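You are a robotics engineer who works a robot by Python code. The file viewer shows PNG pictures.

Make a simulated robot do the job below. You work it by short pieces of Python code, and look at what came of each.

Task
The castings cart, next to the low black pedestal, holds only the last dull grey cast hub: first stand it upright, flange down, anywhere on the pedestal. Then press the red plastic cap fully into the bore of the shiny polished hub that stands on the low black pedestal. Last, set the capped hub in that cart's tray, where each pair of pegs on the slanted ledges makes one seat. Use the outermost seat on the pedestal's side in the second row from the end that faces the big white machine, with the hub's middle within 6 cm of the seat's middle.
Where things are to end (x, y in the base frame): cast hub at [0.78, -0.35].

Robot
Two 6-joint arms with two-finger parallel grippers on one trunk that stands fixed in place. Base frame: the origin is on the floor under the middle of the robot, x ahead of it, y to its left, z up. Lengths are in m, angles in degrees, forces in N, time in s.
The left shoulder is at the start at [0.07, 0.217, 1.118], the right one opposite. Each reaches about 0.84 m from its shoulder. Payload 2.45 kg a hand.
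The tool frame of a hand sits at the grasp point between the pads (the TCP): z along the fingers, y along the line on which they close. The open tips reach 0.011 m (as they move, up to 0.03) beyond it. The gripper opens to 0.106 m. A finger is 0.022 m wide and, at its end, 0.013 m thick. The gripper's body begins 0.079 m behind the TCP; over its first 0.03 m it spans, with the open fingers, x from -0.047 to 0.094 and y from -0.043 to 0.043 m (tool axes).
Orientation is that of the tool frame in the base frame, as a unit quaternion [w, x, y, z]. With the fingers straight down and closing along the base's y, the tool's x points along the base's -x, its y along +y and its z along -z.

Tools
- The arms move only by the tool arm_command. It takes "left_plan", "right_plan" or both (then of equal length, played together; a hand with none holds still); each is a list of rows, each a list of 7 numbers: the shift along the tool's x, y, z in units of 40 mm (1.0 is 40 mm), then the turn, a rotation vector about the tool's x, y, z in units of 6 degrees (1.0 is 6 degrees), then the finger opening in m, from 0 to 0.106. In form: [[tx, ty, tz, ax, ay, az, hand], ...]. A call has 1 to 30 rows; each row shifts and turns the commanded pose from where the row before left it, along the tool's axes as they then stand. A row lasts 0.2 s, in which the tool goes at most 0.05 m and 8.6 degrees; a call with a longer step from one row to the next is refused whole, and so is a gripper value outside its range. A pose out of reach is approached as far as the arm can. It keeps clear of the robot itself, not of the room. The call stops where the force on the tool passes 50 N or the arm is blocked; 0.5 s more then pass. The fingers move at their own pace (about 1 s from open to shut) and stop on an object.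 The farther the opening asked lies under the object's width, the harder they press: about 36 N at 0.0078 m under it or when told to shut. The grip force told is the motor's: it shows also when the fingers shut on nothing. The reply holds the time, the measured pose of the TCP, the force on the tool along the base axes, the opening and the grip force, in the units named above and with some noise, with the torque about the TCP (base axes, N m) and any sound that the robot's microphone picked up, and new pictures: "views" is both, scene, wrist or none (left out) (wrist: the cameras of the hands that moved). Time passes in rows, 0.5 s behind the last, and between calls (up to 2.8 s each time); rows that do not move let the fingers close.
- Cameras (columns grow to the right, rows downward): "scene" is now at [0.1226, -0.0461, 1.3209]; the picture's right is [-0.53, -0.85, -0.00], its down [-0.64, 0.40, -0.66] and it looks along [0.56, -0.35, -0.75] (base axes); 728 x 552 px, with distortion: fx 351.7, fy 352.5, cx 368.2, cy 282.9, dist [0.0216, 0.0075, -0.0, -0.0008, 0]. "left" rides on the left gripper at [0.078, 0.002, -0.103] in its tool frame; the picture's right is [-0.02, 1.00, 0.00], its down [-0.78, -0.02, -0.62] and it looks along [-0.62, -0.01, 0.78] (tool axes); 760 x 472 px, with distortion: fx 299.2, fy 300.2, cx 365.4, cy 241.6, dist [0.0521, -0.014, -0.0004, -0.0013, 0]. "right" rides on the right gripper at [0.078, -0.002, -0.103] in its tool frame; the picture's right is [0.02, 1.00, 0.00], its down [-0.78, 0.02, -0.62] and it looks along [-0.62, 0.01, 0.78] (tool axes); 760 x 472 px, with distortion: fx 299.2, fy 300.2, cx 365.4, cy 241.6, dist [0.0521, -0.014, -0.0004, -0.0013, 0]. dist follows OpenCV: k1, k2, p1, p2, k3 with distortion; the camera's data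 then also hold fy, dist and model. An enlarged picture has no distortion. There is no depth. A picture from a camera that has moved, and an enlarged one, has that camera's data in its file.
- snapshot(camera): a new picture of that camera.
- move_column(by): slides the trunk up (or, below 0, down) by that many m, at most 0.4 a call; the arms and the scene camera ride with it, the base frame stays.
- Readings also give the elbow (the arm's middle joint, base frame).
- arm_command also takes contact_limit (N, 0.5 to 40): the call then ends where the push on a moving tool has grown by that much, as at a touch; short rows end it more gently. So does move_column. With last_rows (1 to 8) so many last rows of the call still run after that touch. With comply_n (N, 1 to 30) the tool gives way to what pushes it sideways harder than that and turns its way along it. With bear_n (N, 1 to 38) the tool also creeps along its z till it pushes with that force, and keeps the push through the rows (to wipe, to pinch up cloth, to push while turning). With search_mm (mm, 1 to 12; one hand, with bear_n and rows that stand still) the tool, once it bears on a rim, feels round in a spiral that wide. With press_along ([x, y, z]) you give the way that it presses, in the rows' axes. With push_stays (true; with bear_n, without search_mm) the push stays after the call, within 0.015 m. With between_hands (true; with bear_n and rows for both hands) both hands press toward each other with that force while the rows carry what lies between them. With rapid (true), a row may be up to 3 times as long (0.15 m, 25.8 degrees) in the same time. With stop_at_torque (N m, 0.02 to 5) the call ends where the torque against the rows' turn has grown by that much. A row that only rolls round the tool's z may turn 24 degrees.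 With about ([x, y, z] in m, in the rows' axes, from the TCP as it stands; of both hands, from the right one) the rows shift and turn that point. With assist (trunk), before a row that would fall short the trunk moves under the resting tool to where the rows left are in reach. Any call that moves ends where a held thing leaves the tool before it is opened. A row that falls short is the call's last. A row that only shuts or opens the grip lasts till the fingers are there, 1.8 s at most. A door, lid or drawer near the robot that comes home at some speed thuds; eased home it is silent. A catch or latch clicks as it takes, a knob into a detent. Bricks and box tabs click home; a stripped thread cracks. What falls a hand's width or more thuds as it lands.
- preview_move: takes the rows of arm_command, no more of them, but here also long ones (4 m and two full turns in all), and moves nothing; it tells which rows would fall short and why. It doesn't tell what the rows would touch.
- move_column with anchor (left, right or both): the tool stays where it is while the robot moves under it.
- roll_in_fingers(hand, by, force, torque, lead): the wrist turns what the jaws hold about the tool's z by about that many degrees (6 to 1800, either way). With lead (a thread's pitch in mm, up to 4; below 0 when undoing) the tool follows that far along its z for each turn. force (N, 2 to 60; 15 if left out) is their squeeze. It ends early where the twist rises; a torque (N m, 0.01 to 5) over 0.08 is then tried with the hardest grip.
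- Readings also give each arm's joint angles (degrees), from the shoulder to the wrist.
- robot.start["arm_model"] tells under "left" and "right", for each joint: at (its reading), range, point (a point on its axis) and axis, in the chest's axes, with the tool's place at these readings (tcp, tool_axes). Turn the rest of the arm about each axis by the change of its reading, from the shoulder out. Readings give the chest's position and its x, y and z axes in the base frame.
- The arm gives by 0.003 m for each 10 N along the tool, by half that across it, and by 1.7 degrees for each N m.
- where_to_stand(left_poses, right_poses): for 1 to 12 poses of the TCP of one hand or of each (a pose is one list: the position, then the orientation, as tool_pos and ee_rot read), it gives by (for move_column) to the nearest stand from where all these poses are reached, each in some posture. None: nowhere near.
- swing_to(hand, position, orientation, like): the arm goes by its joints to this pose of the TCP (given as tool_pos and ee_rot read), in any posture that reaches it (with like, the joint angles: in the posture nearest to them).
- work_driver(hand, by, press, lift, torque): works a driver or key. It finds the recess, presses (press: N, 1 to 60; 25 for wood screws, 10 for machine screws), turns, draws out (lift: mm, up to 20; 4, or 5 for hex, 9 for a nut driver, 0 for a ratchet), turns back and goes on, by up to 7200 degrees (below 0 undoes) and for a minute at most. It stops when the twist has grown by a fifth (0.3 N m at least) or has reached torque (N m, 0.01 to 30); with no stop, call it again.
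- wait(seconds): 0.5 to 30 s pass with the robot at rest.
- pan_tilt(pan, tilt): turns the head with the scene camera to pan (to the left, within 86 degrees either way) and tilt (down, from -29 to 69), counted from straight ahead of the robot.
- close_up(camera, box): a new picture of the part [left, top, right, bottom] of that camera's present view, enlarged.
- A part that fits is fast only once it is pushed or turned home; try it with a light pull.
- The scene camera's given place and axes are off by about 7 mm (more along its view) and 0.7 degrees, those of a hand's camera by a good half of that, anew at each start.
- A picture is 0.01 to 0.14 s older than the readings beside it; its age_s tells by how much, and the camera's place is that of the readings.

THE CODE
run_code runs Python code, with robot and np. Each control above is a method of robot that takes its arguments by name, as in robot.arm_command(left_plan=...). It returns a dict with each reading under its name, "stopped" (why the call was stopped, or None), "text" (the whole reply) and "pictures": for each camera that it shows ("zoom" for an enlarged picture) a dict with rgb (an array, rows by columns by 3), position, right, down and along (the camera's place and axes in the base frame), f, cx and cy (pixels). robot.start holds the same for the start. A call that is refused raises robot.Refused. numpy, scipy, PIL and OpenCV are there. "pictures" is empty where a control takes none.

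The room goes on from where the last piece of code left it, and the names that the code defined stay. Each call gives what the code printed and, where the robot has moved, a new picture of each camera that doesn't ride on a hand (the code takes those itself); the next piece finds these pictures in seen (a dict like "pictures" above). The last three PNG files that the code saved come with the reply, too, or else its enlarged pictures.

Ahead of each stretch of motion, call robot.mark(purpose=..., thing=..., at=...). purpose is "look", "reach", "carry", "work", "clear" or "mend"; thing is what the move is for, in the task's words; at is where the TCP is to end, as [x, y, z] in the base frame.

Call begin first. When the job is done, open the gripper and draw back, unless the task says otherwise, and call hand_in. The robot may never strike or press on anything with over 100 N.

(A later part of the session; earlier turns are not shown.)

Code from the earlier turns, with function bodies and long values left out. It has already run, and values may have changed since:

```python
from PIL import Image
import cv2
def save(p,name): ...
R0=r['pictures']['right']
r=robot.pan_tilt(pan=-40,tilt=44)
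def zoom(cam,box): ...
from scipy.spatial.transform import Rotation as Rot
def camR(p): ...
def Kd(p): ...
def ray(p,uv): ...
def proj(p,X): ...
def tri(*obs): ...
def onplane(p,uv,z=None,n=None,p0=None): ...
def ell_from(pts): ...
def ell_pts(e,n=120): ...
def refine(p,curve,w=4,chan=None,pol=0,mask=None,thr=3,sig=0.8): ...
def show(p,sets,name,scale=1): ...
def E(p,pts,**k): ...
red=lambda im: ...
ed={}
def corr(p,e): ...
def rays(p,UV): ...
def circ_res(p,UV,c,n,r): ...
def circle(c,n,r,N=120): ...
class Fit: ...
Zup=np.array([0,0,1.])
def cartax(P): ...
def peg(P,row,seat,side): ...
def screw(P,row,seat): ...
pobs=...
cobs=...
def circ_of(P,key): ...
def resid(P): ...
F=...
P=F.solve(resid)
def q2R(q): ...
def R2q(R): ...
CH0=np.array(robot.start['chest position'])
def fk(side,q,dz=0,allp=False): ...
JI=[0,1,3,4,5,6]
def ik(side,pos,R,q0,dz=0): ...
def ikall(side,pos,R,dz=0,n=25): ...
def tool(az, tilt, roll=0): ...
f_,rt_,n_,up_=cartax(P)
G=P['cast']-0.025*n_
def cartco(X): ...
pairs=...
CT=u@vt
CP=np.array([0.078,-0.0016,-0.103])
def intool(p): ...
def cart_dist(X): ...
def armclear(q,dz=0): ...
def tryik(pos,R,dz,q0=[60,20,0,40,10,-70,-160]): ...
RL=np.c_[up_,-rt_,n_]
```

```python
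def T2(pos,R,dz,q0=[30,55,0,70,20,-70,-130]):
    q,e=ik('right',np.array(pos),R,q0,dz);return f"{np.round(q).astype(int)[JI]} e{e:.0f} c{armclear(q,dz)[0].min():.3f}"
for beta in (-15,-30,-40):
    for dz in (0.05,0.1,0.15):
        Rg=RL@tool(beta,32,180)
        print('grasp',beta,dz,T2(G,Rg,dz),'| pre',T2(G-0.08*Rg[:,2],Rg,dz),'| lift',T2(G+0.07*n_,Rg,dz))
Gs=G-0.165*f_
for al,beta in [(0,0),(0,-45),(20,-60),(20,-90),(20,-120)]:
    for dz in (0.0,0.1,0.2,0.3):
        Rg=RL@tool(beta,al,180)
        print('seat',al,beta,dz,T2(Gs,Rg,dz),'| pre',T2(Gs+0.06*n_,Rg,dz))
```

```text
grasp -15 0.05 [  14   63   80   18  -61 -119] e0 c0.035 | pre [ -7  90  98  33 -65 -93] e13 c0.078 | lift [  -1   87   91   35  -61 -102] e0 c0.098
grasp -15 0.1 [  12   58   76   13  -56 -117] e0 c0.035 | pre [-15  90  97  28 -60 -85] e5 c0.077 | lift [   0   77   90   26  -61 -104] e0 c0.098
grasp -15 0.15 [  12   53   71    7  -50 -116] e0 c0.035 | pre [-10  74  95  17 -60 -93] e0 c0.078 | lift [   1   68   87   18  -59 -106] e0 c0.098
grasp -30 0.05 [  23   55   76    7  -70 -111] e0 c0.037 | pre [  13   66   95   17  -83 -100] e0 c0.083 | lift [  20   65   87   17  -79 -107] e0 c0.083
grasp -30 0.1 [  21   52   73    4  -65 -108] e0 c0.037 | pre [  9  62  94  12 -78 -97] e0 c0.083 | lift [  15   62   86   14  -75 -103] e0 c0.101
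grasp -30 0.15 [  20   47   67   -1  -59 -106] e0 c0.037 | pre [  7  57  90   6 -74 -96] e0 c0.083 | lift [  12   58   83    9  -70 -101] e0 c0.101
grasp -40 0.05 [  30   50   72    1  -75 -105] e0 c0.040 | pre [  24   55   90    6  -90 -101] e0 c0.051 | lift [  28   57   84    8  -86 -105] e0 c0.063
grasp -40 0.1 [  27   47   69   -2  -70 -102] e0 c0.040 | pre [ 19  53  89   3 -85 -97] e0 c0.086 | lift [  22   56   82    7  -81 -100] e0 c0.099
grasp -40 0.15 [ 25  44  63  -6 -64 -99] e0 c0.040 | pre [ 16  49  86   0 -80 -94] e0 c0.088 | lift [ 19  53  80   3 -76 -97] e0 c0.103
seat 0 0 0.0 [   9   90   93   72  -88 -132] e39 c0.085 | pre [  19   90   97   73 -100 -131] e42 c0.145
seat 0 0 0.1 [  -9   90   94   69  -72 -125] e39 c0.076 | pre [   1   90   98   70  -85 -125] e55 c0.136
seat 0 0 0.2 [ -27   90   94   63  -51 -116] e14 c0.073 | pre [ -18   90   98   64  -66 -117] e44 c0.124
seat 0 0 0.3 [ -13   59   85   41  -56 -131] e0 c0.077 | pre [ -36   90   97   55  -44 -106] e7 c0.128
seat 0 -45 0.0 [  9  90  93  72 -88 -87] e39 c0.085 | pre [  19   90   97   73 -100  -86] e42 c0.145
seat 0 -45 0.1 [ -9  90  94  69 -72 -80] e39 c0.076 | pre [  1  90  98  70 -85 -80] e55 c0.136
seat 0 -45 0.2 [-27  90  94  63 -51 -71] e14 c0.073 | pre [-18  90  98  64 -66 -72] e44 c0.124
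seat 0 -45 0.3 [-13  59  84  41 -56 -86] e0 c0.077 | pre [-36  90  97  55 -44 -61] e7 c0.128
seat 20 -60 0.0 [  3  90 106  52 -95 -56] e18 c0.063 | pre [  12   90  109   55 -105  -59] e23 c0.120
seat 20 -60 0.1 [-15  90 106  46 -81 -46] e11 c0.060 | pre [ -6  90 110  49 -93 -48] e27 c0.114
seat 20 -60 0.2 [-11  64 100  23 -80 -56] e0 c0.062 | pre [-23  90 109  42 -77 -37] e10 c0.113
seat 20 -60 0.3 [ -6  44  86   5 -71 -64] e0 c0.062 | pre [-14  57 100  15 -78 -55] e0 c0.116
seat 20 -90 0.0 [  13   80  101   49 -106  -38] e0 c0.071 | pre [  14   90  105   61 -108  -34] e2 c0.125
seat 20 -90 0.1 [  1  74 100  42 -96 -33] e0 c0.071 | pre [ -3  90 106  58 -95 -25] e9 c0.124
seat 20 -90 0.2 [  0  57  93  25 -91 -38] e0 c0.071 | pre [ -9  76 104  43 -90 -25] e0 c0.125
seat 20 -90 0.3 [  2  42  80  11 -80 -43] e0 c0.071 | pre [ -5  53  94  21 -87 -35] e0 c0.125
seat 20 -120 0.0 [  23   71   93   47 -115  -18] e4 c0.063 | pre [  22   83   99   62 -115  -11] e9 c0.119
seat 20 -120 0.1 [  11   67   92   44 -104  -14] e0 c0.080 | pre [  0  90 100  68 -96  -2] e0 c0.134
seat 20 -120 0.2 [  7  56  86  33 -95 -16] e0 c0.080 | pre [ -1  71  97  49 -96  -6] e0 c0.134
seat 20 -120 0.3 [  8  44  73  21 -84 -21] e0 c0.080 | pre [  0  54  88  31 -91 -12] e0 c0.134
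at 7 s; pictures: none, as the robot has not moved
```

```python
from scipy.spatial.transform import Slerp
from scipy.interpolate import CubicSpline
last=r
def pose(rd=None):
    rd=rd or last
    return np.array(rd['right_tool_pos'],float),q2R(np.array(rd['right_ee_rot'],float))
def DZ(rd=None): return (rd or last)['chest position'][2]-CH0[2]
def rows_from(p0,R0_,poses):
    rows=[];p,R=p0,R0_
    for p1,R1,w in poses:
        d=R.T@(p1-p)/0.04;a=np.degrees(Rot.from_matrix(R.T@R1).as_rotvec())/6
        rows.append([float(x) for x in np.r_[d,a]]+[float(w)]);p,R=p1,R1
    return rows
def ease(n,a=0.25):
    v=np.minimum(1,np.minimum(np.arange(n)+0.7,n-np.arange(n)-0.3)/max(1,a*n));s=np.cumsum(v);return s/s[-1]
def line(p0,R0_,p1,R1,n,w,w0=None,e=True):
    s=ease(n) if e else np.arange(1,n+1)/n
    sl=Slerp([0,1],Rot.from_matrix([R0_,R1]))
    return [(p0+(p1-p0)*t,sl(min(t,1)).as_matrix(),w) for t in s]
def curve(pts,Rs,ts,n,w):
    # smooth path through pts; orientation keys Rs at path fractions ts
    pts=np.array(pts);L=np.r_[0,np.cumsum(np.linalg.norm(np.diff(pts,axis=0),axis=1)**0.75)];L/=L[-1]
    from scipy.interpolate import PchipInterpolator
    c=PchipInterpolator(L,pts);uu=np.linspace(0,1,400);X=c(uu);A=np.r_[0,np.cumsum(np.linalg.norm(np.diff(X,axis=0),axis=1))];A/=A[-1]
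    sl=Slerp(ts,Rot.from_matrix(Rs))
    return [(c(np.interp(t,A,uu)),sl(min(t,1)).as_matrix(),w(t) if callable(w) else w) for t in ease(n)]
def check(poses,dz=None,q=None,every=1):
    q=np.array(last['right_joint angles']) if q is None else q;dz=DZ() if dz is None else dz
    for i,(p,R,w) in enumerate(poses):
        q,e=ik('right',p,R,q,dz)
        if i%every==0 or i==len(poses)-1 or e>1: print(i,np.round(p,3),np.round(q).astype(int)[JI],'e%.0f'%e,armclear(q,dz)[0])
    return q
def rep(rd):
    p,R=pose(rd)
    print('t',rd['time_s'],'stopped',rd['stopped'],'pos',p,'F',rd['right_force'],'M',rd['right_moment'],'w',rd['right_width'],'gf',rd['right_grasp_force'],'q',rd['right_joint angles'],'dz',round(DZ(rd),4))
    for ln in rd['text'].split('\n'):
        if not ln.startswith(('left_','right_','time_s','chest','trunk','head','at ')): print('  >',ln)
def go(poses,**kw):
    global last
    p,R=pose();rows=rows_from(p,R,poses)
    last=robot.arm_command(right_plan=rows,**kw);rep(last)
    p1,R1=pose();print('  err mm',np.round((p1-poses[-1][0])*1000,1),'deg',np.round(np.degrees(Rot.from_matrix(R1@poses[-1][1].T).as_rotvec()),2))
    return last
Rg=RL@tool(-28,32,180)
G=P['cast']-0.023*n_
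app=(-Rg[:,2]+n_);app/=np.linalg.norm(app)
pre1=G+0.125*app
qpre,e=ik('right',pre1,Rg,[15,60,0,90,15,-75,-100],0.08);print(pre1,qpre,e)
q0=np.array(last['right_joint angles'])
for t in np.linspace(0,1,11):
    q=q0+(qpre-q0)*t;T,Rt_=fk('right',q,0.08);print(round(t,1),T,Rt_[:,2],armclear(q,0.08))
check(line(pre1,Rg,G,Rg,5,.1),0.08,qpre);
```

```text
[ 0.5037 -0.6403  1.0623] [  0.7103  86.2326   0.     101.1071  32.2906 -77.6334 -86.3718] 6.306347085304725e-13
0.0 [ 0.2548 -0.7737  1.1848] [-0.0009  0.     -1.    ] (array([0.308, 0.332, 0.309]), array([ 0.14, -0.49,  1.31]))
0.1 [ 0.2548 -0.7789  1.1489] [-0.1201 -0.0349 -0.9922] (array([0.302, 0.318, 0.272]), array([ 0.13, -0.49,  1.29]))
0.2 [ 0.2596 -0.7822  1.1172] [-0.2158 -0.0955 -0.9718] (array([0.296, 0.301, 0.238]), array([ 0.12, -0.5 ,  1.28]))
0.3 [ 0.2706 -0.7834  1.09  ] [-0.2798 -0.1798 -0.9431] (array([0.288, 0.282, 0.207]), array([ 0.12, -0.5 ,  1.27]))
0.4 [ 0.2885 -0.7818  1.0672] [-0.3052 -0.2823 -0.9095] (array([0.278, 0.263, 0.18 ]), array([ 0.11, -0.51,  1.26]))
0.5 [ 0.3137 -0.7762  1.0494] [-0.2871 -0.3948 -0.8727] (array([0.267, 0.241, 0.158]), array([ 0.11, -0.51,  1.25]))
0.6 [ 0.3455 -0.7651  1.0372] [-0.2242 -0.5066 -0.8325] (array([0.255, 0.22 , 0.141]), array([ 0.1 , -0.51,  1.23]))
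0.7 [ 0.3829 -0.747   1.0314] [-0.1184 -0.6063 -0.7864] (array([0.242, 0.204, 0.13 ]), array([ 0.1 , -0.51,  1.22]))
0.8 [ 0.4237 -0.7206  1.0331] [ 0.0241 -0.6829 -0.7302] (array([0.229, 0.194, 0.125]), array([ 0.1 , -0.51,  1.21]))
0.9 [ 0.4651 -0.6851  1.0431] [ 0.1934 -0.7272 -0.6586] (array([0.215, 0.188, 0.126]), array([ 0.1 , -0.51,  1.19]))
1.0 [ 0.5037 -0.6403  1.0623] [ 0.3761 -0.7331 -0.5667] (array([0.202, 0.185, 0.134]), array([ 0.1 , -0.51,  1.18]))
0 [ 0.51  -0.649  1.049] [  6  77  98  25 -79 -94] e0 [0.158 0.158 0.121]
1 [ 0.52  -0.666  1.026] [  11   68   93   18  -77 -100] e0 [0.12  0.125 0.098]
2 [ 0.531 -0.682  1.003] [  14   62   86   13  -74 -105] e0 [0.096 0.1   0.075]
3 [ 0.542 -0.699  0.98 ] [  18   57   80    9  -69 -108] e0 [0.08  0.078 0.052]
4 [ 0.548 -0.708  0.967] [  20   54   75    7  -66 -110] e0 [0.073 0.068 0.039]
at 7 s; pictures: none, as the robot has not moved
```

```python
pre1=G+0.135*n_-0.04*rt_
qpre,e=ik('right',pre1,Rg,[15,60,0,90,15,-75,-100],0.08);print(pre1,qpre,e)
for t in np.linspace(0,1,11):
    q=q0+(qpre-q0)*t;T,Rt_=fk('right',q,0.08)
    tips=[T+s*0.066*Rt_[:,1]+0.011*Rt_[:,2] for s in (-1,1)]
    print(round(t,1),T,armclear(q,0.08)[0],[round(float((x-P['cast'])@n_),3) for x in tips],[round(float(np.linalg.norm(x-P['cast'])),3) for x in tips])
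check(line(pre1,Rg,G,Rg,5,.1),0.08,qpre)
cam=dict(R0);cam['position']=pre1+Rg@CP;cam['right'],cam['down'],cam['along']=(Rg@CT).T
print(proj(cam,[P['cast'],peg(P,5,4,1),peg(P,5,4,-1),peg(P,4,3,1),peg(P,3,4,1),screw(P,3,4),screw(P,4,3)]))
```

```text
[ 0.5355 -0.6385  1.0887] [  25.0207   60.2091    0.       94.4403   12.681   -88.5174 -110.7979] 5.465210937010377e-13
0.0 [ 0.2548 -0.7737  1.1848] [0.308 0.332 0.309] [0.212, 0.252] [0.369, 0.341]
0.1 [ 0.24   -0.7804  1.1339] [0.297 0.308 0.257] [0.165, 0.213] [0.353, 0.34]
0.2 [ 0.2361 -0.7826  1.0877] [0.281 0.279 0.209] [0.12, 0.176] [0.333, 0.34]
0.3 [ 0.2442 -0.7813  1.0473] [0.259 0.247 0.167] [0.079, 0.141] [0.306, 0.336]
0.4 [ 0.2646 -0.7767  1.0145] [0.234 0.217 0.132] [0.043, 0.108] [0.27, 0.323]
0.5 [ 0.2971 -0.7683  0.9911] [0.209 0.191 0.106] [0.015, 0.079] [0.225, 0.3]
0.6 [ 0.34   -0.7549  0.9794] [0.183 0.169 0.092] [-0.001, 0.055] [0.169, 0.265]
0.7 [ 0.3903 -0.7356  0.9819] [0.159 0.153 0.09 ] [-0.003, 0.042] [0.105, 0.218]
0.8 [ 0.4435 -0.7097  1.0006] [0.137 0.141 0.101] [0.013, 0.044] [0.037, 0.163]
0.9 [ 0.4941 -0.677   1.0363] [0.117 0.127 0.125] [0.048, 0.063] [0.061, 0.113]
1.0 [ 0.5355 -0.6385  1.0887] [0.099 0.109 0.161] [0.103, 0.103] [0.145, 0.108]
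0 [ 0.537 -0.648  1.072] [  23   60   93   13  -85 -110] e0 [0.098 0.108 0.144]
1 [ 0.54  -0.665  1.042] [  21   60   89   12  -80 -109] e0 [0.093 0.103 0.114]
2 [ 0.543 -0.681  1.013] [  20   58   84   10  -75 -109] e0 [0.086 0.096 0.085]
3 [ 0.546 -0.698  0.983] [  20   56   79    8  -69 -109] e0 [0.077 0.079 0.055]
4 [ 0.548 -0.708  0.967] [  20   54   75    7  -66 -110] e0 [0.073 0.068 0.039]
[[408.4284 199.2838]
 [566.7608 403.1967]
 [478.7797 443.5826]
 [593.6837 158.7115]
 [383.4143 107.908 ]
 [316.5879  49.7895]
 [503.5331  88.945 ]]
at 7 s; pictures: none, as the robot has not moved
```

```python
def swingcheck(pos,R,dz,verbose=False):
    qe,e=ik('right',pos,R,[15,60,0,90,15,-75,-100],dz);mz=9;md=9
    for t in np.linspace(0,1,21):
        q=q0+(qe-q0)*t;T,Rt_=fk('right',q,dz)
        tips=[T+s*0.066*Rt_[:,1]+0.011*Rt_[:,2] for s in (-1,1)]
        mz=min(mz,T[2]);md=min(md,*[np.linalg.norm(x-P['cast']) for x in tips])
    return np.round(pos,3),np.round(qe).astype(int)[JI],round(e),'minz %.3f hubdist %.3f'%(mz,md)
for dz in (0.10,0.14):
  for h in (0.12,0.16):
    for df in (0,0.03):
      for dr in (0,-0.02):
        print(dz,h,df,dr,*swingcheck(G+h*n_+df*f_+dr*rt_+0.02*Zup,Rg,dz))
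```

```text
0.1 0.12 0 0 [ 0.512 -0.671  1.095] [ 11  77  94  27 -79 -99] 0 minz 1.038 hubdist 0.080
0.1 0.12 0 -0.02 [ 0.526 -0.657  1.095] [  19   66   94   18  -84 -106] 0 minz 1.010 hubdist 0.054
0.1 0.12 0.03 0 [ 0.533 -0.693  1.095] [  24   64   86   17  -79 -112] 0 minz 1.007 hubdist 0.068
0.1 0.12 0.03 -0.02 [ 0.547 -0.678  1.095] [  28   58   85   11  -81 -115] 0 minz 0.990 hubdist 0.049
0.1 0.16 0 0 [ 0.5   -0.659  1.131] [  6  90  98  38 -78 -92] 3 minz 1.088 hubdist 0.123
0.1 0.16 0 -0.02 [ 0.514 -0.645  1.131] [  20   72   98   24  -88 -105] 0 minz 1.041 hubdist 0.086
0.1 0.16 0.03 0 [ 0.521 -0.68   1.131] [  24   69   90   22  -84 -111] 0 minz 1.036 hubdist 0.091
0.1 0.16 0.03 -0.02 [ 0.535 -0.666  1.131] [  29   62   90   15  -87 -115] 0 minz 1.015 hubdist 0.071
0.14 0.12 0 0 [ 0.512 -0.671  1.095] [  6  75  94  24 -75 -96] 0 minz 1.053 hubdist 0.086
0.14 0.12 0 -0.02 [ 0.526 -0.657  1.095] [  14   65   93   16  -80 -103] 0 minz 1.027 hubdist 0.064
0.14 0.12 0.03 0 [ 0.533 -0.693  1.095] [  19   63   85   15  -75 -108] 0 minz 1.026 hubdist 0.078
0.14 0.12 0.03 -0.02 [ 0.547 -0.678  1.095] [  23   58   85   10  -77 -111] 0 minz 1.010 hubdist 0.059
0.14 0.16 0 0 [ 0.5   -0.659  1.131] [ -1  90  98  36 -75 -87] 4 minz 1.107 hubdist 0.133
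0.14 0.16 0 -0.02 [ 0.514 -0.645  1.131] [ 12  73  98  24 -83 -99] 0 minz 1.065 hubdist 0.100
0.14 0.16 0.03 0 [ 0.521 -0.68   1.131] [  17   70   91   22  -79 -105] 0 minz 1.060 hubdist 0.104
0.14 0.16 0.03 -0.02 [ 0.535 -0.666  1.131] [  23   62   90   15  -83 -110] 0 minz 1.039 hubdist 0.084
at 7 s; pictures: none, as the robot has not moved
```

```python
pre1=G+0.16*n_+0.02*f_-0.006*rt_+0.02*Zup
print(swingcheck(pre1,Rg,0.12))
qpre,e=ik('right',pre1,Rg,[15,60,0,90,15,-75,-100],0.12)
robot.mark(purpose='reach',thing='dull grey cast hub',at=[float(x) for x in G])
last=robot.move_column(by=0.12);rep(last)
last=robot.swing_to(hand='right',position=[float(x) for x in pre1],orientation=R2q(Rg),like=[float(x) for x in qpre]);rep(last)
v=robot.snapshot(camera='right');R1=v['pictures']['right'];save(R1,'r1.png')
print(proj(R1,P['cast']))
```

```text
(array([ 0.518, -0.669,  1.131]), array([  18,   72,   93,   23,  -82, -105]), 0, 'minz 1.052 hubdist 0.097')
t 8.6 stopped None pos [ 0.2563 -0.7738  1.2211] F [0.5, 0.3, 0.6] M [0.02, 0.0, -0.03] w 0.1061 gf 0.0 q [-17.3, 114.0, 0.0, 20.8, 115.4, -105.0, -62.2] dz 0.1205
t 12.0 stopped None pos [ 0.5178 -0.6692  1.1306] F [-0.6, -0.6, -0.1] M [0.01, 0.0, 0.01] w 0.1061 gf 0.1 q [18.0, 72.4, 0.0, 93.5, 23.9, -82.8, -104.9] dz 0.1172
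[[382.7183 242.4984]]
at 12 s; pictures: scene, r1.png
```

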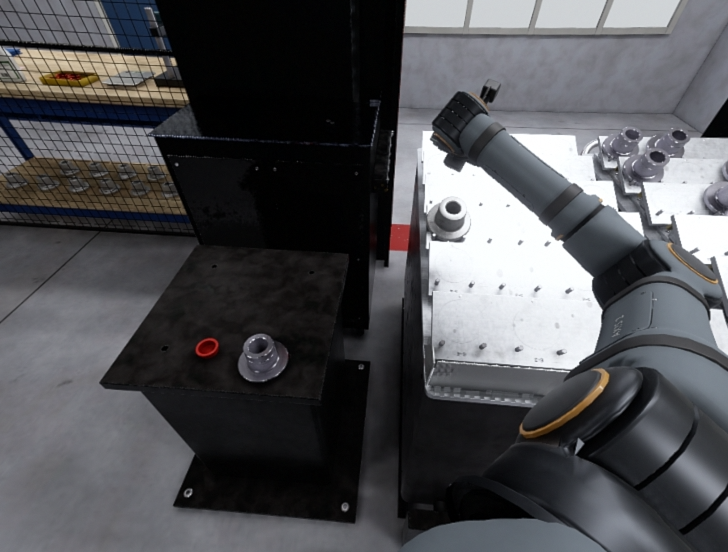

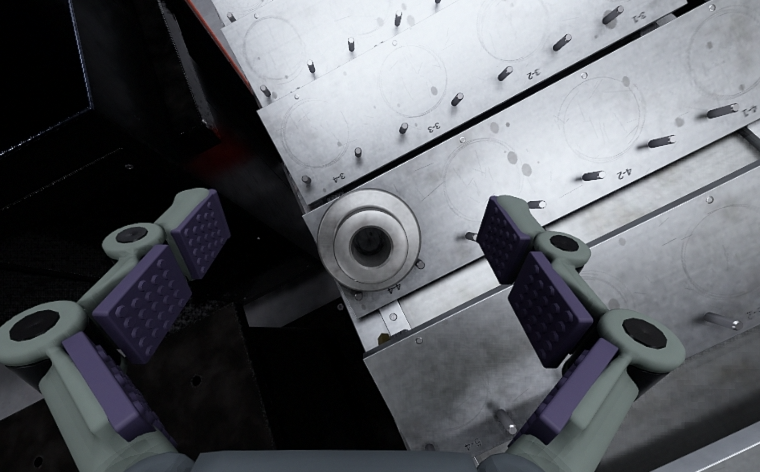

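```python
S4=seen['scene']
Z1_hub=zoom('right',[285,165,455,315])
Z1_all=zoom('right',[240,20,640,280])
Z1_low=zoom('right',[340,280,640,472])
print({k:v for k,v in Z1_hub.items() if k!='rgb'})
```

```text
{'position': array([ 0.4839, -0.6393,  1.2525]), 'right': array([-0.9257, -0.331 , -0.1826]), 'down': array([-0.275 ,  0.9211, -0.2755]), 'along': array([ 0.2594, -0.2048, -0.9438]), 'f': 949.2, 'cx': 365.2, 'cy': 241.2, 'age_s': 0.047}
at 12 s; pictures: 031_zoom.png, 032_zoom.png, 033_zoom.png
```

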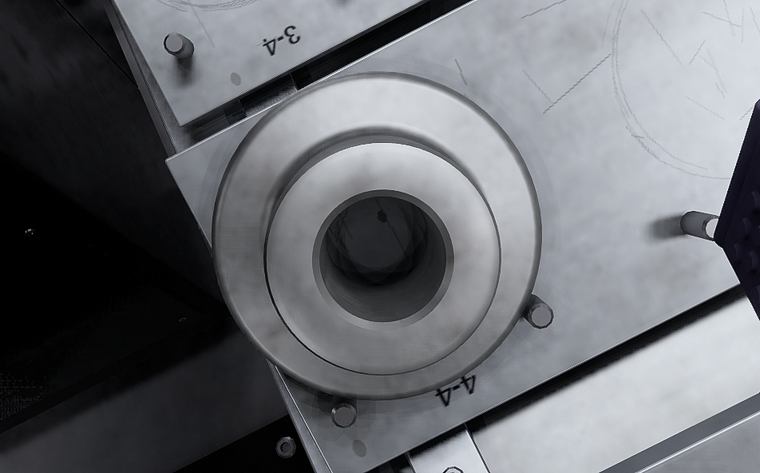

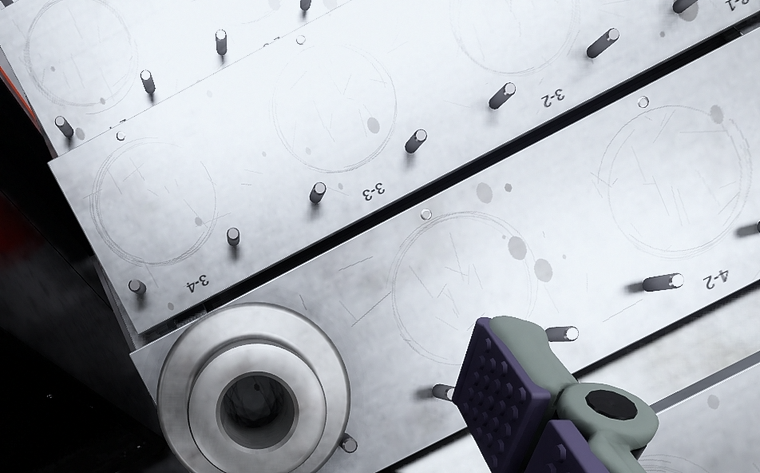

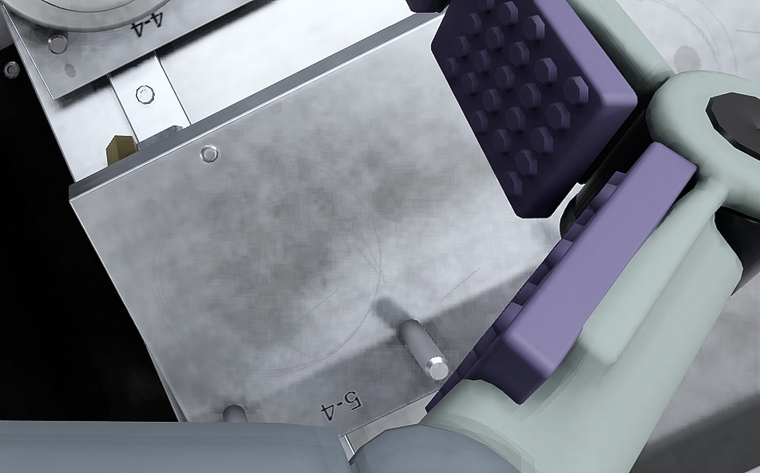

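```python
ed['cast_to_1']=E(Z1_hub,[(384,143),(267,260),(384,375),(500,260),(302,177),(466,177),(466,342),(302,342)])
ed['cast_ti_1']=E(Z1_hub,[(384,189),(313,260),(384,329),(454,260),(334,210),(433,210),(433,309),(334,309)],w=3,thr=1.5)
ed['cast_fl_1']=E(Z1_hub,[(378,72),(212,235),(378,400),(542,235),(261,119),(494,119),(494,351),(261,351)],w=3,thr=1.5)
show(Z1_hub,[ed[k] for k in ed if k.endswith('_1')],'a.png')
cobs+=[('R',Z1_hub,'cast_to_1'),('R',Z1_hub,'cast_ti_1'),('R',Z1_hub,'cast_fl_1')]
def pg(r,s,d): return lambda P:peg(P,r,s,d)
def sc(r,s): return lambda P:screw(P,r,s)
pobs+=[('R',Z1_hub,(344,415),pg(4,4,-1)),('R',Z1_hub,(541,316),pg(4,4,1)),('R',Z1_hub,(175,44),pg(3,4,-1)),
('R',Z1_all,(233,234),pg(3,4,1)),('R',Z1_all,(320,188),pg(3,3,-1)),('R',Z1_all,(420,135),pg(3,3,1)),('R',Z1_all,(509,88),pg(3,2,-1)),('R',Z1_all,(612,35),pg(3,2,1)),
('R',Z1_all,(572,334),pg(4,3,1)),('R',Z1_all,(677,281),pg(4,2,-1)),('R',Z1_all,(426,214),sc(4,3)),('R',Z1_all,(643,102),sc(4,2)),('R',Z1_all,(120,136),sc(3,4)),('R',Z1_all,(300,39),sc(3,3)),
('R',Z1_all,(60,121),pg(2,4,-1)),('R',Z1_all,(145,75),pg(2,4,1)),('R',Z1_all,(221,34),pg(2,3,-1)),
('R',Z1_low,(210,154),sc(5,4)),('R',Z1_low,(437,369),pg(5,4,1))]
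poses_id={}
def pid(p):
    k=tuple(np.round(p['position'],2));return poses_id.setdefault(k,len(poses_id))
for c,p,_,_ in pobs: pid(p)
for c,p,_ in cobs: pid(p)
print(poses_id)
def resid(P):
    out=[P['S']/np.r_[[np.radians(.5)]*3,.006,.006,.012],P['R']/np.r_[[np.radians(.3)]*3,.005,.005,.012],P['L']/np.r_[[np.radians(.3)]*3,.005,.005,.012]]
    pe=P['pe'].reshape(-1,6);out.append((pe/np.r_[[np.radians(.08)]*3,[.0005]*3]).ravel())
    cache={}
    def C(c,p):
        if id(p) not in cache: cache[id(p)]=corr(p,P[c]+pe[pid(p)])
        return cache[id(p)]
    for c,p,uv,fn in pobs:
        out.append((proj(C(c,p),fn(P))[0]-uv)/np.hypot(1.0,p['f']*0.0007))
    for c,p,k in cobs:
        cc,n,r=circ_of(P,k);out.append(circ_res(C(c,p),ed[k],cc,n,r)/0.0007/np.sqrt(max(1,len(ed[k])/8)))
    return np.concatenate(out)
F.P['pe']=np.zeros(6*len(poses_id))
P=F.solve(resid);F.pr()
```

```text
{(np.float64(0.12), np.float64(-0.06), np.float64(1.33)): 0, (np.float64(0.18), np.float64(-0.78), np.float64(1.21)): 1, (np.float64(0.23), np.float64(0.3), np.float64(1.21)): 2, (np.float64(0.48), np.float64(-0.64), np.float64(1.25)): 3}
S [-0.0036  0.005  -0.0021  0.0064 -0.0027  0.002 ] +- [0.0018 0.0025 0.0025 0.0029 0.0027 0.0077]
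R [ 0.0057  0.0023 -0.0034  0.0044  0.0022  0.0154] +- [0.0014 0.0015 0.0026 0.0024 0.0013 0.0077]
L [ 0.0012  0.0032 -0.0009  0.0022 -0.0001  0.0024] +- [0.0039 0.005  0.0044 0.0049 0.0031 0.0079]
psi -0.7841 +- 0.0025
sl 0.4383 +- 0.002
peg0 [ 0.5308 -0.6798  0.9151] +- [0.0045 0.002  0.0071]
rowp 0.1641 +- 0.001
seatp 0.1405 +- 0.0008
pegs 0.075 +- 0.0005
scr [ 0.0981 -0.0212] +- [0.0006 0.0004]
h1 [ 0.821  -0.4385] +- [0.0058 0.0024]
h2 [ 1.0316 -0.2269] +- [0.0068 0.0032]
h3 [ 0.8203 -0.0156] +- [0.0065 0.0041]
zp 0.7273 +- 0.0077
cast [ 0.5458 -0.6947  0.9832] +- [0.0046 0.002  0.0069]
cast_h 0.0616 +- 0.0004
cast_rto 0.0329 +- 0.0002
cast_rti 0.0199 +- 0.0001
cast_rfl 0.0572 +- 0.0004
pol [ 0.6271 -0.1787  0.7983] +- [0.0049 0.003  0.0074]
pol_h 0.0559 +- 0.0005
pol_rto 0.0326 +- 0.0002
pol_rti 0.0222 +- 0.0002
pol_rfl 0.0562 +- 0.0004
cap [ 0.7432 -0.0932  0.7447] +- [0.0054 0.0035 0.0075]
cap_ro 0.0257 +- 0.0003
cap_ri 0.0195 +- 0.0003
pe [-0.0001  0.0001 -0.0001  0.     -0.      0.      0.0004 -0.0003 -0.0005
  0.      0.     -0.      0.0001  0.0002 -0.0001  0.     -0.      0.
 -0.0001  0.0004  0.0003  0.     -0.      0.    ] +- [0.0014 0.0014 0.0014 0.0005 0.0005 0.0005 0.0013 0.0013 0.0012 0.0005
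 0.0005 0.0004 0.0014 0.0014 0.0014 0.0005 0.0005 0.0005 0.0012 0.0014
 0.0012 0.0005 0.0005 0.0004]
cost 67.81198451129765 2123
at 12 s; pictures: a.png
```

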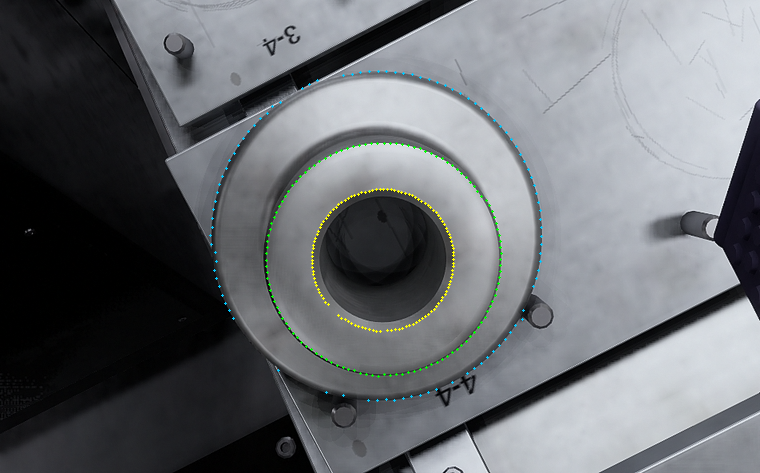

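```python
def finger_pts(e):
    out=[]
    for (a,ua),(b,ub) in pairs:
        o,v1=ray(corr(intool(a),e),ua);o,v2=ray(corr(intool(b),e),ub)
        t=np.linalg.lstsq(np.c_[-v1,v2],[0,.1061,0],rcond=None)[0]
        out.append((o+t[0]*v1,o+t[1]*v2))
    return np.array(out)
CP=np.array([0.078,-0.0015,-0.103])
resid0=resid
def resid(P):
    fp=finger_pts(P['R']);mid=fp.mean(1);dif=(fp[:,1]-fp[:,0])
    ex=np.r_[mid[[0,1,2,3,4,7,8],1].mean()/0.0006,(mid[3,0]+mid[4,0])/2/0.001,((mid[3,2]+mid[4,2])/2-0.0105)/0.0012,dif[:,0]/0.0003,dif[:,2]/0.0003]
    return np.r_[resid0(P),ex]
P=F.solve(resid);F.pr();print(finger_pts(P['R']).mean(1))
f_,rt_,n_,up_=cartax(P);RL=np.c_[up_,-rt_,n_]
print(cartco(P['cast']),(P['cast']-P['peg0'])@RL)
```

```text
S [-0.0036  0.006  -0.0007  0.0047 -0.0025 -0.0007] +- [0.0018 0.0021 0.0019 0.0019 0.0016 0.0025]
R [ 0.0056  0.0018 -0.0016  0.0042  0.0017  0.014 ] +- [0.0014 0.0016 0.001  0.0006 0.0006 0.0012]
L [ 0.0005  0.0035 -0.0011  0.0044  0.0002  0.0022] +- [0.0038 0.005  0.0044 0.0049 0.003  0.0048]
psi -0.7857 +- 0.0015
sl 0.4382 +- 0.002
peg0 [ 0.531  -0.6801  0.9152] +- [0.0011 0.0007 0.0014]
rowp 0.1647 +- 0.0006
seatp 0.1411 +- 0.0006
pegs 0.0753 +- 0.0004
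scr [ 0.0985 -0.0213] +- [0.0004 0.0003]
h1 [ 0.8226 -0.4382] +- [0.0026 0.0015]
h2 [ 1.0344 -0.2261] +- [0.0036 0.0022]
h3 [ 0.8226 -0.0138] +- [0.0038 0.0031]
zp 0.7269 +- 0.0024
cast [ 0.5461 -0.6951  0.9835] +- [0.0011 0.0006 0.0013]
cast_h 0.0618 +- 0.0004
cast_rto 0.0331 +- 0.0001
cast_rti 0.02 +- 0.0001
cast_rfl 0.0574 +- 0.0002
pol [ 0.6285 -0.1772  0.7981] +- [0.0016 0.002  0.002 ]
pol_h 0.0561 +- 0.0004
pol_rto 0.0327 +- 0.0002
pol_rti 0.0222 +- 0.0002
pol_rfl 0.0565 +- 0.0003
cap [ 0.745  -0.0916  0.7444] +- [0.0022 0.0023 0.0023]
cap_ro 0.0258 +- 0.0003
cap_ri 0.0196 +- 0.0003
pe [-0.0001  0.0001 -0.      0.     -0.     -0.      0.0002 -0.0004 -0.0008
  0.0001  0.0001 -0.0001  0.      0.0002 -0.0001  0.      0.      0.
 -0.      0.001   0.0001  0.0001  0.      0.0002] +- [0.0014 0.0014 0.0014 0.0005 0.0005 0.0005 0.0012 0.0013 0.0011 0.0005
 0.0005 0.0005 0.0014 0.0014 0.0014 0.0005 0.0005 0.0005 0.0012 0.0016
 0.0011 0.0005 0.0005 0.0005]
cost 70.02086005738684 2144
[[ 0.0082  0.0001  0.0029]
 [ 0.0085  0.0002 -0.0142]
 [-0.0079  0.0001 -0.0143]
 [-0.0116  0.0001  0.0101]
 [ 0.0104  0.0001  0.0104]
 [ 0.0222  0.0007 -0.0336]
 [ 0.0227  0.0007 -0.0599]
 [ 0.0089  0.0002 -0.0295]
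 [-0.0082  0.0002 -0.0492]]
[[ 0.0212 -0.      0.9835]] [0.0482 0.     0.0529]
at 12 s; pictures: none, as the robot has not moved
```

```python
def ext(w):
    s=lambda w:np.sqrt(1-(np.sin(np.radians(-4))+w/2/0.07)**2)*0.07
    return s(w)-s(0.106)
def grip_cloud(w):
    pts=[];e=ext(w)
    for s in (-1,1):
        for x in (-.011,.011):
            for y in (w/2,w/2+.013): pts.append([x,s*y,.011+e])
        for x in (-.022,.022):
            for z in (-.025+e,-.045+e,-.07+e): pts.append([x,s*(w/2+.024),z])
    for x in (-.047,0,.094):
        for y in (-.043,0,.043):
            for z in (-.079,-.109): pts.append([x,y,z])
    for a in np.linspace(0,2*np.pi,12,endpoint=False):
        for z in (-.13,-.17,-.22): pts.append([.055*np.cos(a),.055*np.sin(a),z])
    return np.array(pts)
def ledge_clear(pos,R,w):
    X=pos+grip_cloud(w)@R.T;best=(9,None)
    for row in range(2,7):
        L=(X-(P['peg0']+(4-row)*P['rowp']*f_))@RL   # up, left, n from peg tops
        d=np.linalg.norm(np.maximum(np.maximum(np.array([-.03,-.5,-.032])-L,L-np.array([.107,.055,-.022])),0),axis=1)
        if d.min()<best[0]: best=(d.min(),('ledge',row,grip_cloud(w)[d.argmin()]))
        for s in (3,4):
            for sd in (-1,1):
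                d=np.linalg.norm(X-peg(P,row,s,sd),axis=1)-.005
                if d.min()<best[0]: best=(d.min(),('peg',row,s,sd))
    return best
Rg=RL@tool(-28,32,180)
G=P['cast']-0.033*n_-0.016*Rg[:,2]
print(G,ledge_clear(G,Rg,.106),ledge_clear(G,Rg,.07))
p0,Rn=pose()
app=(-Rg[:,2]*0.5+n_);app/=np.linalg.norm(app)
path=curve([p0,G+0.06*app,G],[Rn,Rg],[0,1],9,0.106)
check(path)
print([round(ledge_clear(p,R,w)[0],3) for p,R,w in path])
```

```text
[ 0.5499 -0.6933  0.9627] (np.float64(0.015136865158772992), ('ledge', 5, array([-0.022,  0.077, -0.045]))) (np.float64(0.017376013300319952), ('peg', 4, 4, 1))
0 [ 0.518 -0.669  1.123] [  17   71   93   23  -82 -105] e0 [0.175 0.185 0.195]
1 [ 0.518 -0.668  1.104] [  15   71   93   22  -81 -103] e0 [0.172 0.182 0.176]
2 [ 0.52  -0.667  1.078] [  12   69   93   20  -79 -101] e0 [0.161 0.17  0.151]
3 [ 0.523 -0.666  1.053] [  11   66   92   16  -77 -101] e0 [0.147 0.152 0.125]
4 [ 0.527 -0.666  1.028] [  11   62   90   13  -75 -101] e0 [0.131 0.131 0.1  ]
5 [ 0.532 -0.667  1.003] [  12   58   87    9  -72 -102] e0 [0.115 0.111 0.076]
6 [ 0.54  -0.677  0.982] [  14   54   82    5  -69 -105] e0 [0.103 0.092 0.054]
7 [ 0.547 -0.688  0.968] [  17   51   77    3  -65 -107] e0 [0.096 0.082 0.04 ]
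8 [ 0.55  -0.693  0.963] [  18   50   74    2  -64 -107] e0 [0.093 0.078 0.035]
[np.float64(0.155), np.float64(0.136), np.float64(0.111), np.float64(0.086), np.float64(0.063), np.float64(0.043), np.float64(0.022), np.float64(0.016), np.float64(0.015)]
at 12 s; pictures: none, as the robot has not moved
```

```python
go(path)
v=robot.snapshot(camera='right');R2=v['pictures']['right']
R2c=corr(R2,P['R'])
show(R2,[proj(R2c,circle(P['cast'],n_,P['cast_rto'],40)),proj(R2c,circle(P['cast']-P['cast_h']*n_,n_,P['cast_rfl'],40))],'r2.png');
```

```text
t 14.8 stopped None pos [ 0.5492 -0.6934  0.9638] F [0.0, 0.2, 0.1] M [-0.01, 0.04, -0.01] w 0.1061 gf 0.1 q [17.7, 50.7, 0.0, 74.9, 2.8, -63.9, -107.2] dz 0.1172
  > right joints allow a turn about the tool's z of: [280.0, -60.0]
  err mm [-0.7 -0.1  1.1] deg [-0.1   0.07 -0.01]
at 15 s; pictures: scene, r2.png
```

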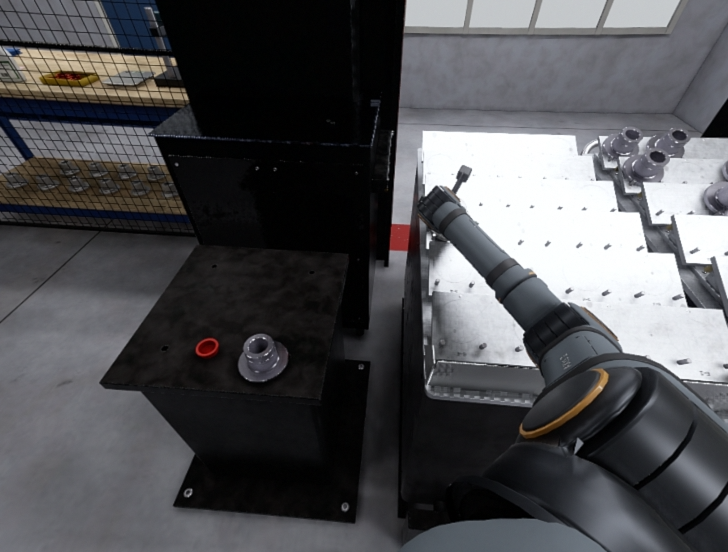

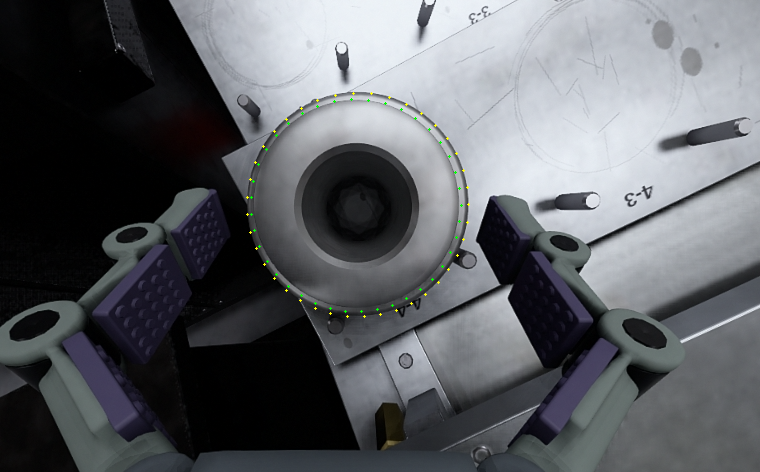

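```python
last=robot.arm_command(right_plan=[[0,0,0,0,0,0,0.0]],views='wrist');rep(last)
R3=last['pictures']['right'];R3c=corr(R3,P['R'])
show(R3,[proj(R3c,circle(P['cast'],n_,P['cast_rto'],40)),proj(R3c,circle(P['cast']-P['cast_h']*n_,n_,P['cast_rfl'],40))],'r2.png');
pg_,Rg_=pose()
# carry plan
Rhub=Rg_.T@RL   # ledge axes in the tool frame
nt=Rg_.T@n_; top_t=Rg_.T@(P['cast']-pg_)
print(nt,top_t)
```

```text
t 16.0 stopped None pos [ 0.5493 -0.6942  0.9638] F [-5.0, -0.3, 0.9] M [0.0, 0.15, 0.07] w 0.0687 gf 35.7 q [17.7, 50.6, 0.0, 74.8, 2.4, -64.1, -107.2] dz 0.1172
  > right joints allow a turn about the tool's z of: [280.0, -60.0]
[ 0.5339  0.0018 -0.8455] [ 0.0162 -0.0006 -0.0117]
at 16 s; pictures: scene, r2.png
```

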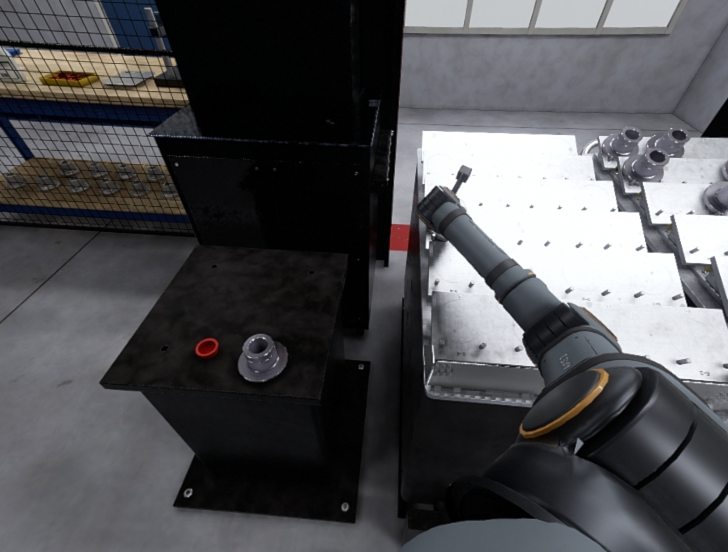

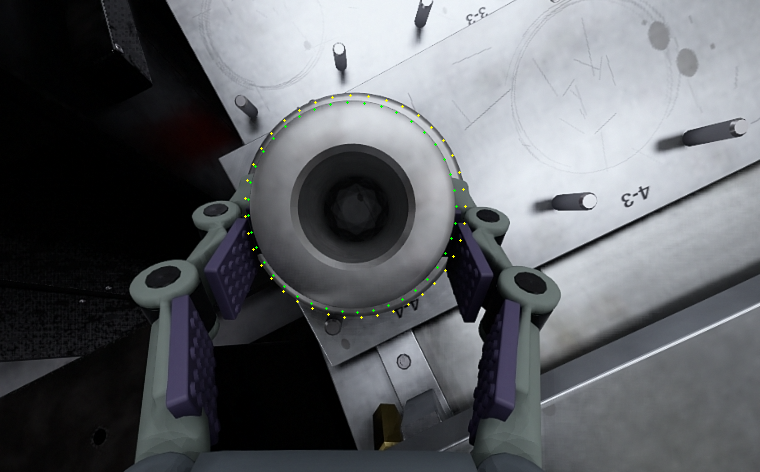

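```python
Rp=tool(-25,np.degrees(np.arcsin(nt[0])),180)
print(Rp@nt)
hb=0.075
place=np.array([0.78,-0.35,P['zp']+hb])-Rp@top_t
print(place)
robot.mark(purpose='carry',thing='dull grey cast hub',at=[float(x) for x in place])
go(line(pg_,Rg_,pg_+0.055*n_+0.003*up_,Rg_,5,0.0),views='wrist')
R4=last['pictures']['right'];R4c=corr(R4,P['R']);p,R=pose()
show(R4,[proj(R4c,circle(p+R@top_t,R@nt,P['cast_rto'],40)),proj(R4c,circle(p+R@(top_t-P['cast_h']*nt),R@nt,P['cast_rfl'],40))],'r2.png');
```

```text
[-0.0008 -0.0016  1.    ]
[ 0.773  -0.3474  0.7834]
t 18.3 stopped None pos [ 0.5354 -0.6791  1.0132] F [-0.4, -0.3, -0.6] M [-0.01, -0.04, 0.02] w 0.0 gf 11.9 q [13.4, 59.1, 0.0, 85.3, 10.7, -71.3, -104.2] dz 0.1172
  > right joints allow a turn about the tool's z of: [270.0, -60.0]
  err mm [ 0.7  0.5 -1.7] deg [ 0.04 -0.06  0.4 ]
at 18 s; pictures: scene, r2.png
```

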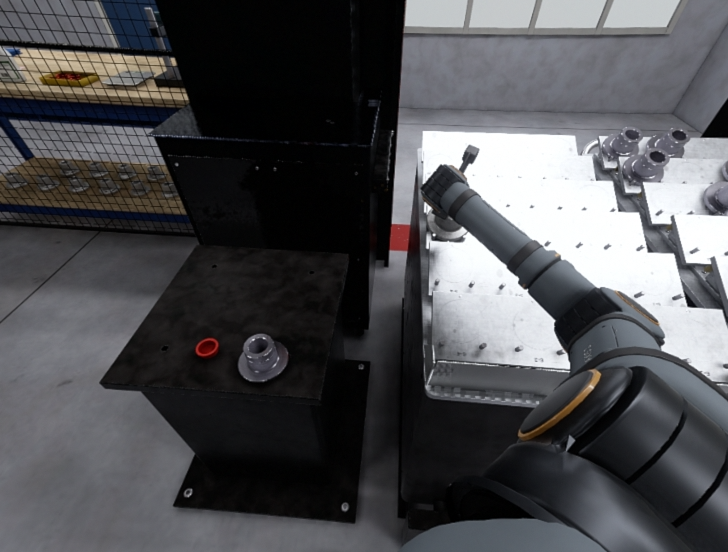

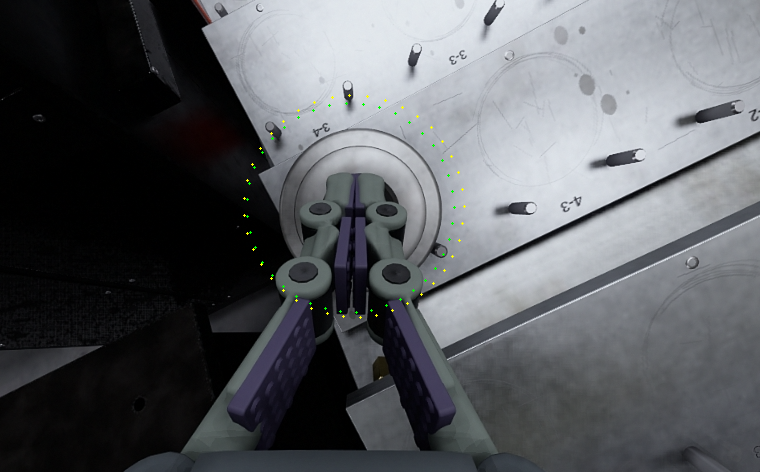

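```python
print(last['text'])
Z4=zoom('right',[240,100,480,300]);Z4c=corr(Z4,P['R'])
show(Z4,[proj(Z4c,circle(P['cast'],n_,P['cast_rto'],40)),proj(Z4c,circle(P['cast']-P['cast_h']*n_,n_,P['cast_rfl'],40))],'r2.png')
Image.fromarray(cv2.resize(R3['rgb'][80:440,110:590],None,fx=2.5,fy=2.5,interpolation=cv2.INTER_CUBIC)).save('r3.png')
Zs=zoom('scene',[400,150,520,260]);save(Zs,'s.png')
```

```text
time_s: 18.3
left_tool_pos: [0.306, 0.3022, 1.225]
left_ee_rot: [-0.002, 0.001, 1.0, 0.0]
left_force: [-0.1, 0.8, 0.7]
left_moment: [0.0, -0.03, 0.02]
left_width: 0.1061
left_grasp_force: 0.1
left_joint angles: [25.5, 134.9, 0.0, 128.2, 140.2, -86.8, 25.9]
left_elbow: [0.0055, 0.427, 1.4393]
right_tool_pos: [0.5354, -0.6791, 1.0132]
right_ee_rot: [0.191, 0.696, -0.547, 0.425]
right_force: [-0.4, -0.3, -0.6]
right_moment: [-0.01, -0.04, 0.02]
right_width: 0.0
right_grasp_force: 11.9
right_joint angles: [13.4, 59.1, 0.0, 85.3, 10.7, -71.3, -104.2]
right_elbow: [0.1338, -0.4692, 1.0955]
right joints allow a turn about the tool's z of: [270.0, -60.0]
trunk travel left (down, up): [-0.71, 0.23]
chest position: [0.0015, -0.0006, 1.235]
chest axes: [[1.0, 0.0, -0.0017], [0.0, 1.0, 0.0006], [0.0017, -0.0006, 1.0]]
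head pan, tilt: [-39.9, 44.1]
at 18 s; pictures: r2.png, r3.png, s.png
```

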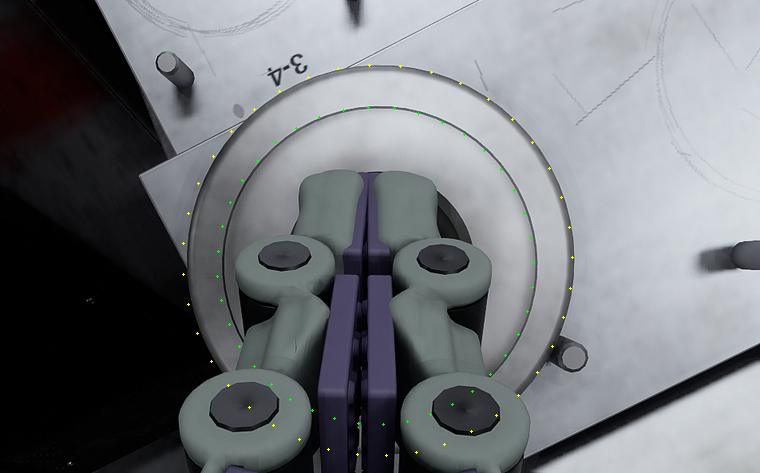

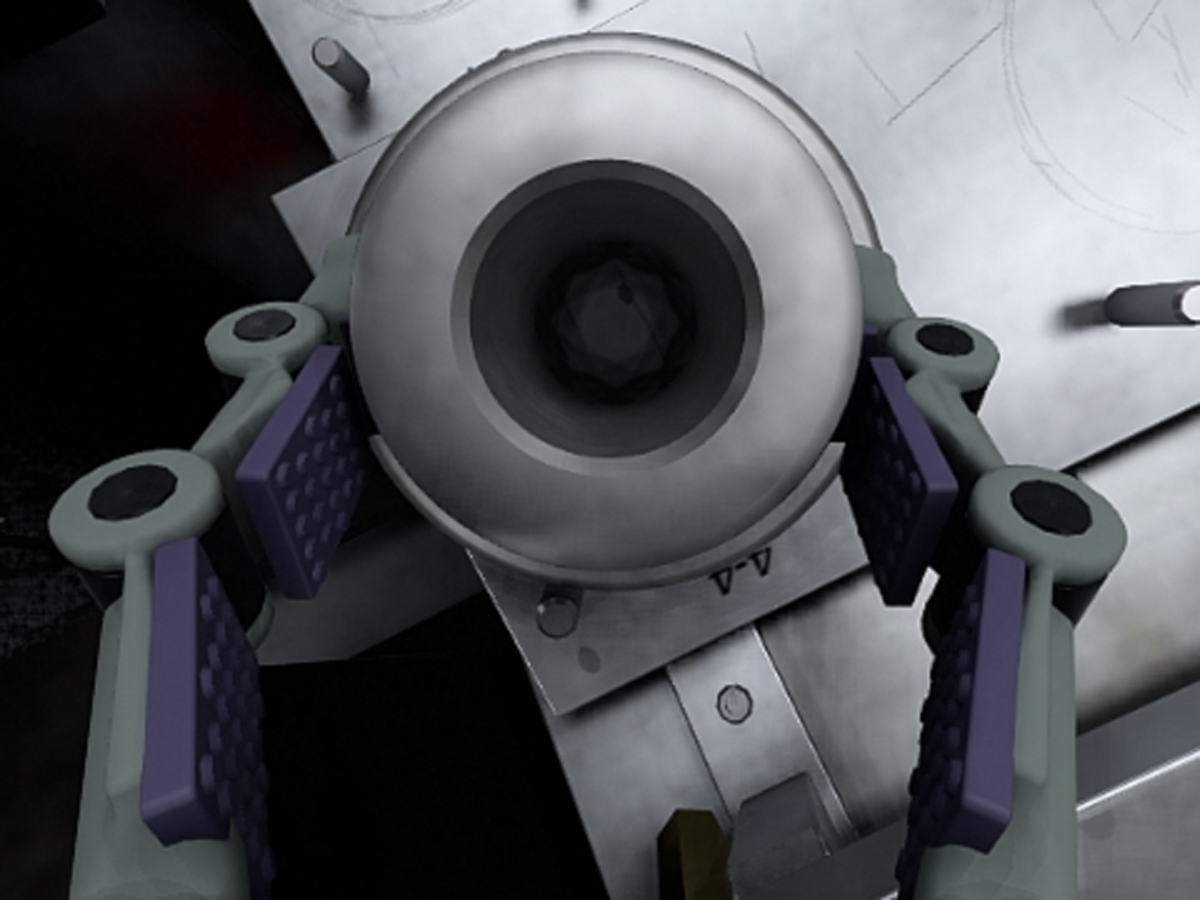

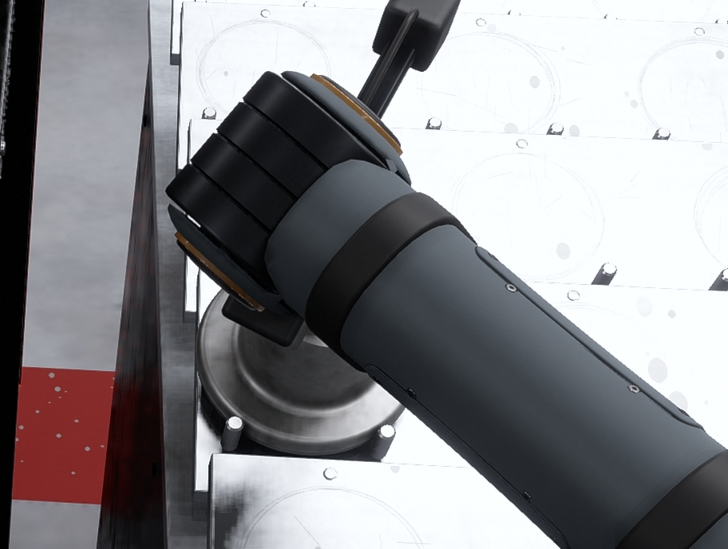

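```python
G2=P['cast']-0.033*n_-0.011*Rg[:,2]
print(ledge_clear(G2,Rg,.095),ledge_clear(G2,Rg,.07))
robot.mark(purpose='mend',thing='dull grey cast hub',at=[float(x) for x in G2])
p0,Rn=pose()
go([(p0,Rn,0.095)]+line(p0,Rn,G2,Rg,4,0.095))
last=robot.arm_command(right_plan=[[0,0,0,0,0,0,0.0]],views='wrist');rep(last)
R5=last['pictures']['right'];pg_,Rg_=pose()
F0=np.array(last['right_force'])
go([(pg_+0.003*n_,Rg_,0.0),(pg_+0.006*n_,Rg_,0.0),(pg_+0.006*n_,Rg_,0.0),(pg_+0.006*n_,Rg_,0.0)],views='wrist')
R6=last['pictures']['right']
print('force in ledge axes',F0@RL,np.array(last['right_force'])@RL,'moved',(pose()[0]-pg_)@RL)
Image.fromarray(np.vstack([R5['rgb'],R6['rgb']])).save('a.png')
```

```text
(np.float64(0.016130778620316515), ('peg', 4, 4, 1)) (np.float64(0.01871868959265974), ('peg', 4, 4, 1))
t 20.7 stopped None pos [ 0.5535 -0.6978  0.9603] F [0.6, 0.2, -0.1] M [0.0, -0.04, -0.01] w 0.0943 gf 0.0 q [19.0, 49.9, 0.0, 73.0, 2.3, -63.2, -108.0] dz 0.1172
  > right joints allow a turn about the tool's z of: [280.0, -60.0]
  err mm [ 1.7 -0.8  0.4] deg [ 0.01  0.12 -0.11]
t 22.0 stopped None pos [ 0.5523 -0.6983  0.9606] F [-4.5, -1.2, -0.6] M [-0.05, -0.14, 0.54] w 0.0691 gf 35.1 q [19.0, 50.0, 0.0, 73.0, 2.5, -63.4, -108.3] dz 0.1172
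  > right joints allow a turn about the tool's z of: [280.0, -60.0]
t 23.0 stopped None pos [ 0.5522 -0.6984  0.9607] F [4.5, -4.9, -9.5] M [0.09, 0.05, 0.07] w 0.0691 gf 35.0 q [18.3, 50.8, 0.0, 74.1, 3.5, -64.0, -107.7] dz 0.1151
  > right joints allow a turn about the tool's z of: [280.0, -60.0]
  err mm [ 1.7 -1.9 -5.3] deg [ 0.37 -0.08  0.11]
force in ledge axes [-2.3665 -4.0312  0.4463] [  1.9881  -0.2809 -11.4227] moved [ 0.     -0.0001  0.0001]
at 23 s; pictures: scene, a.png
```

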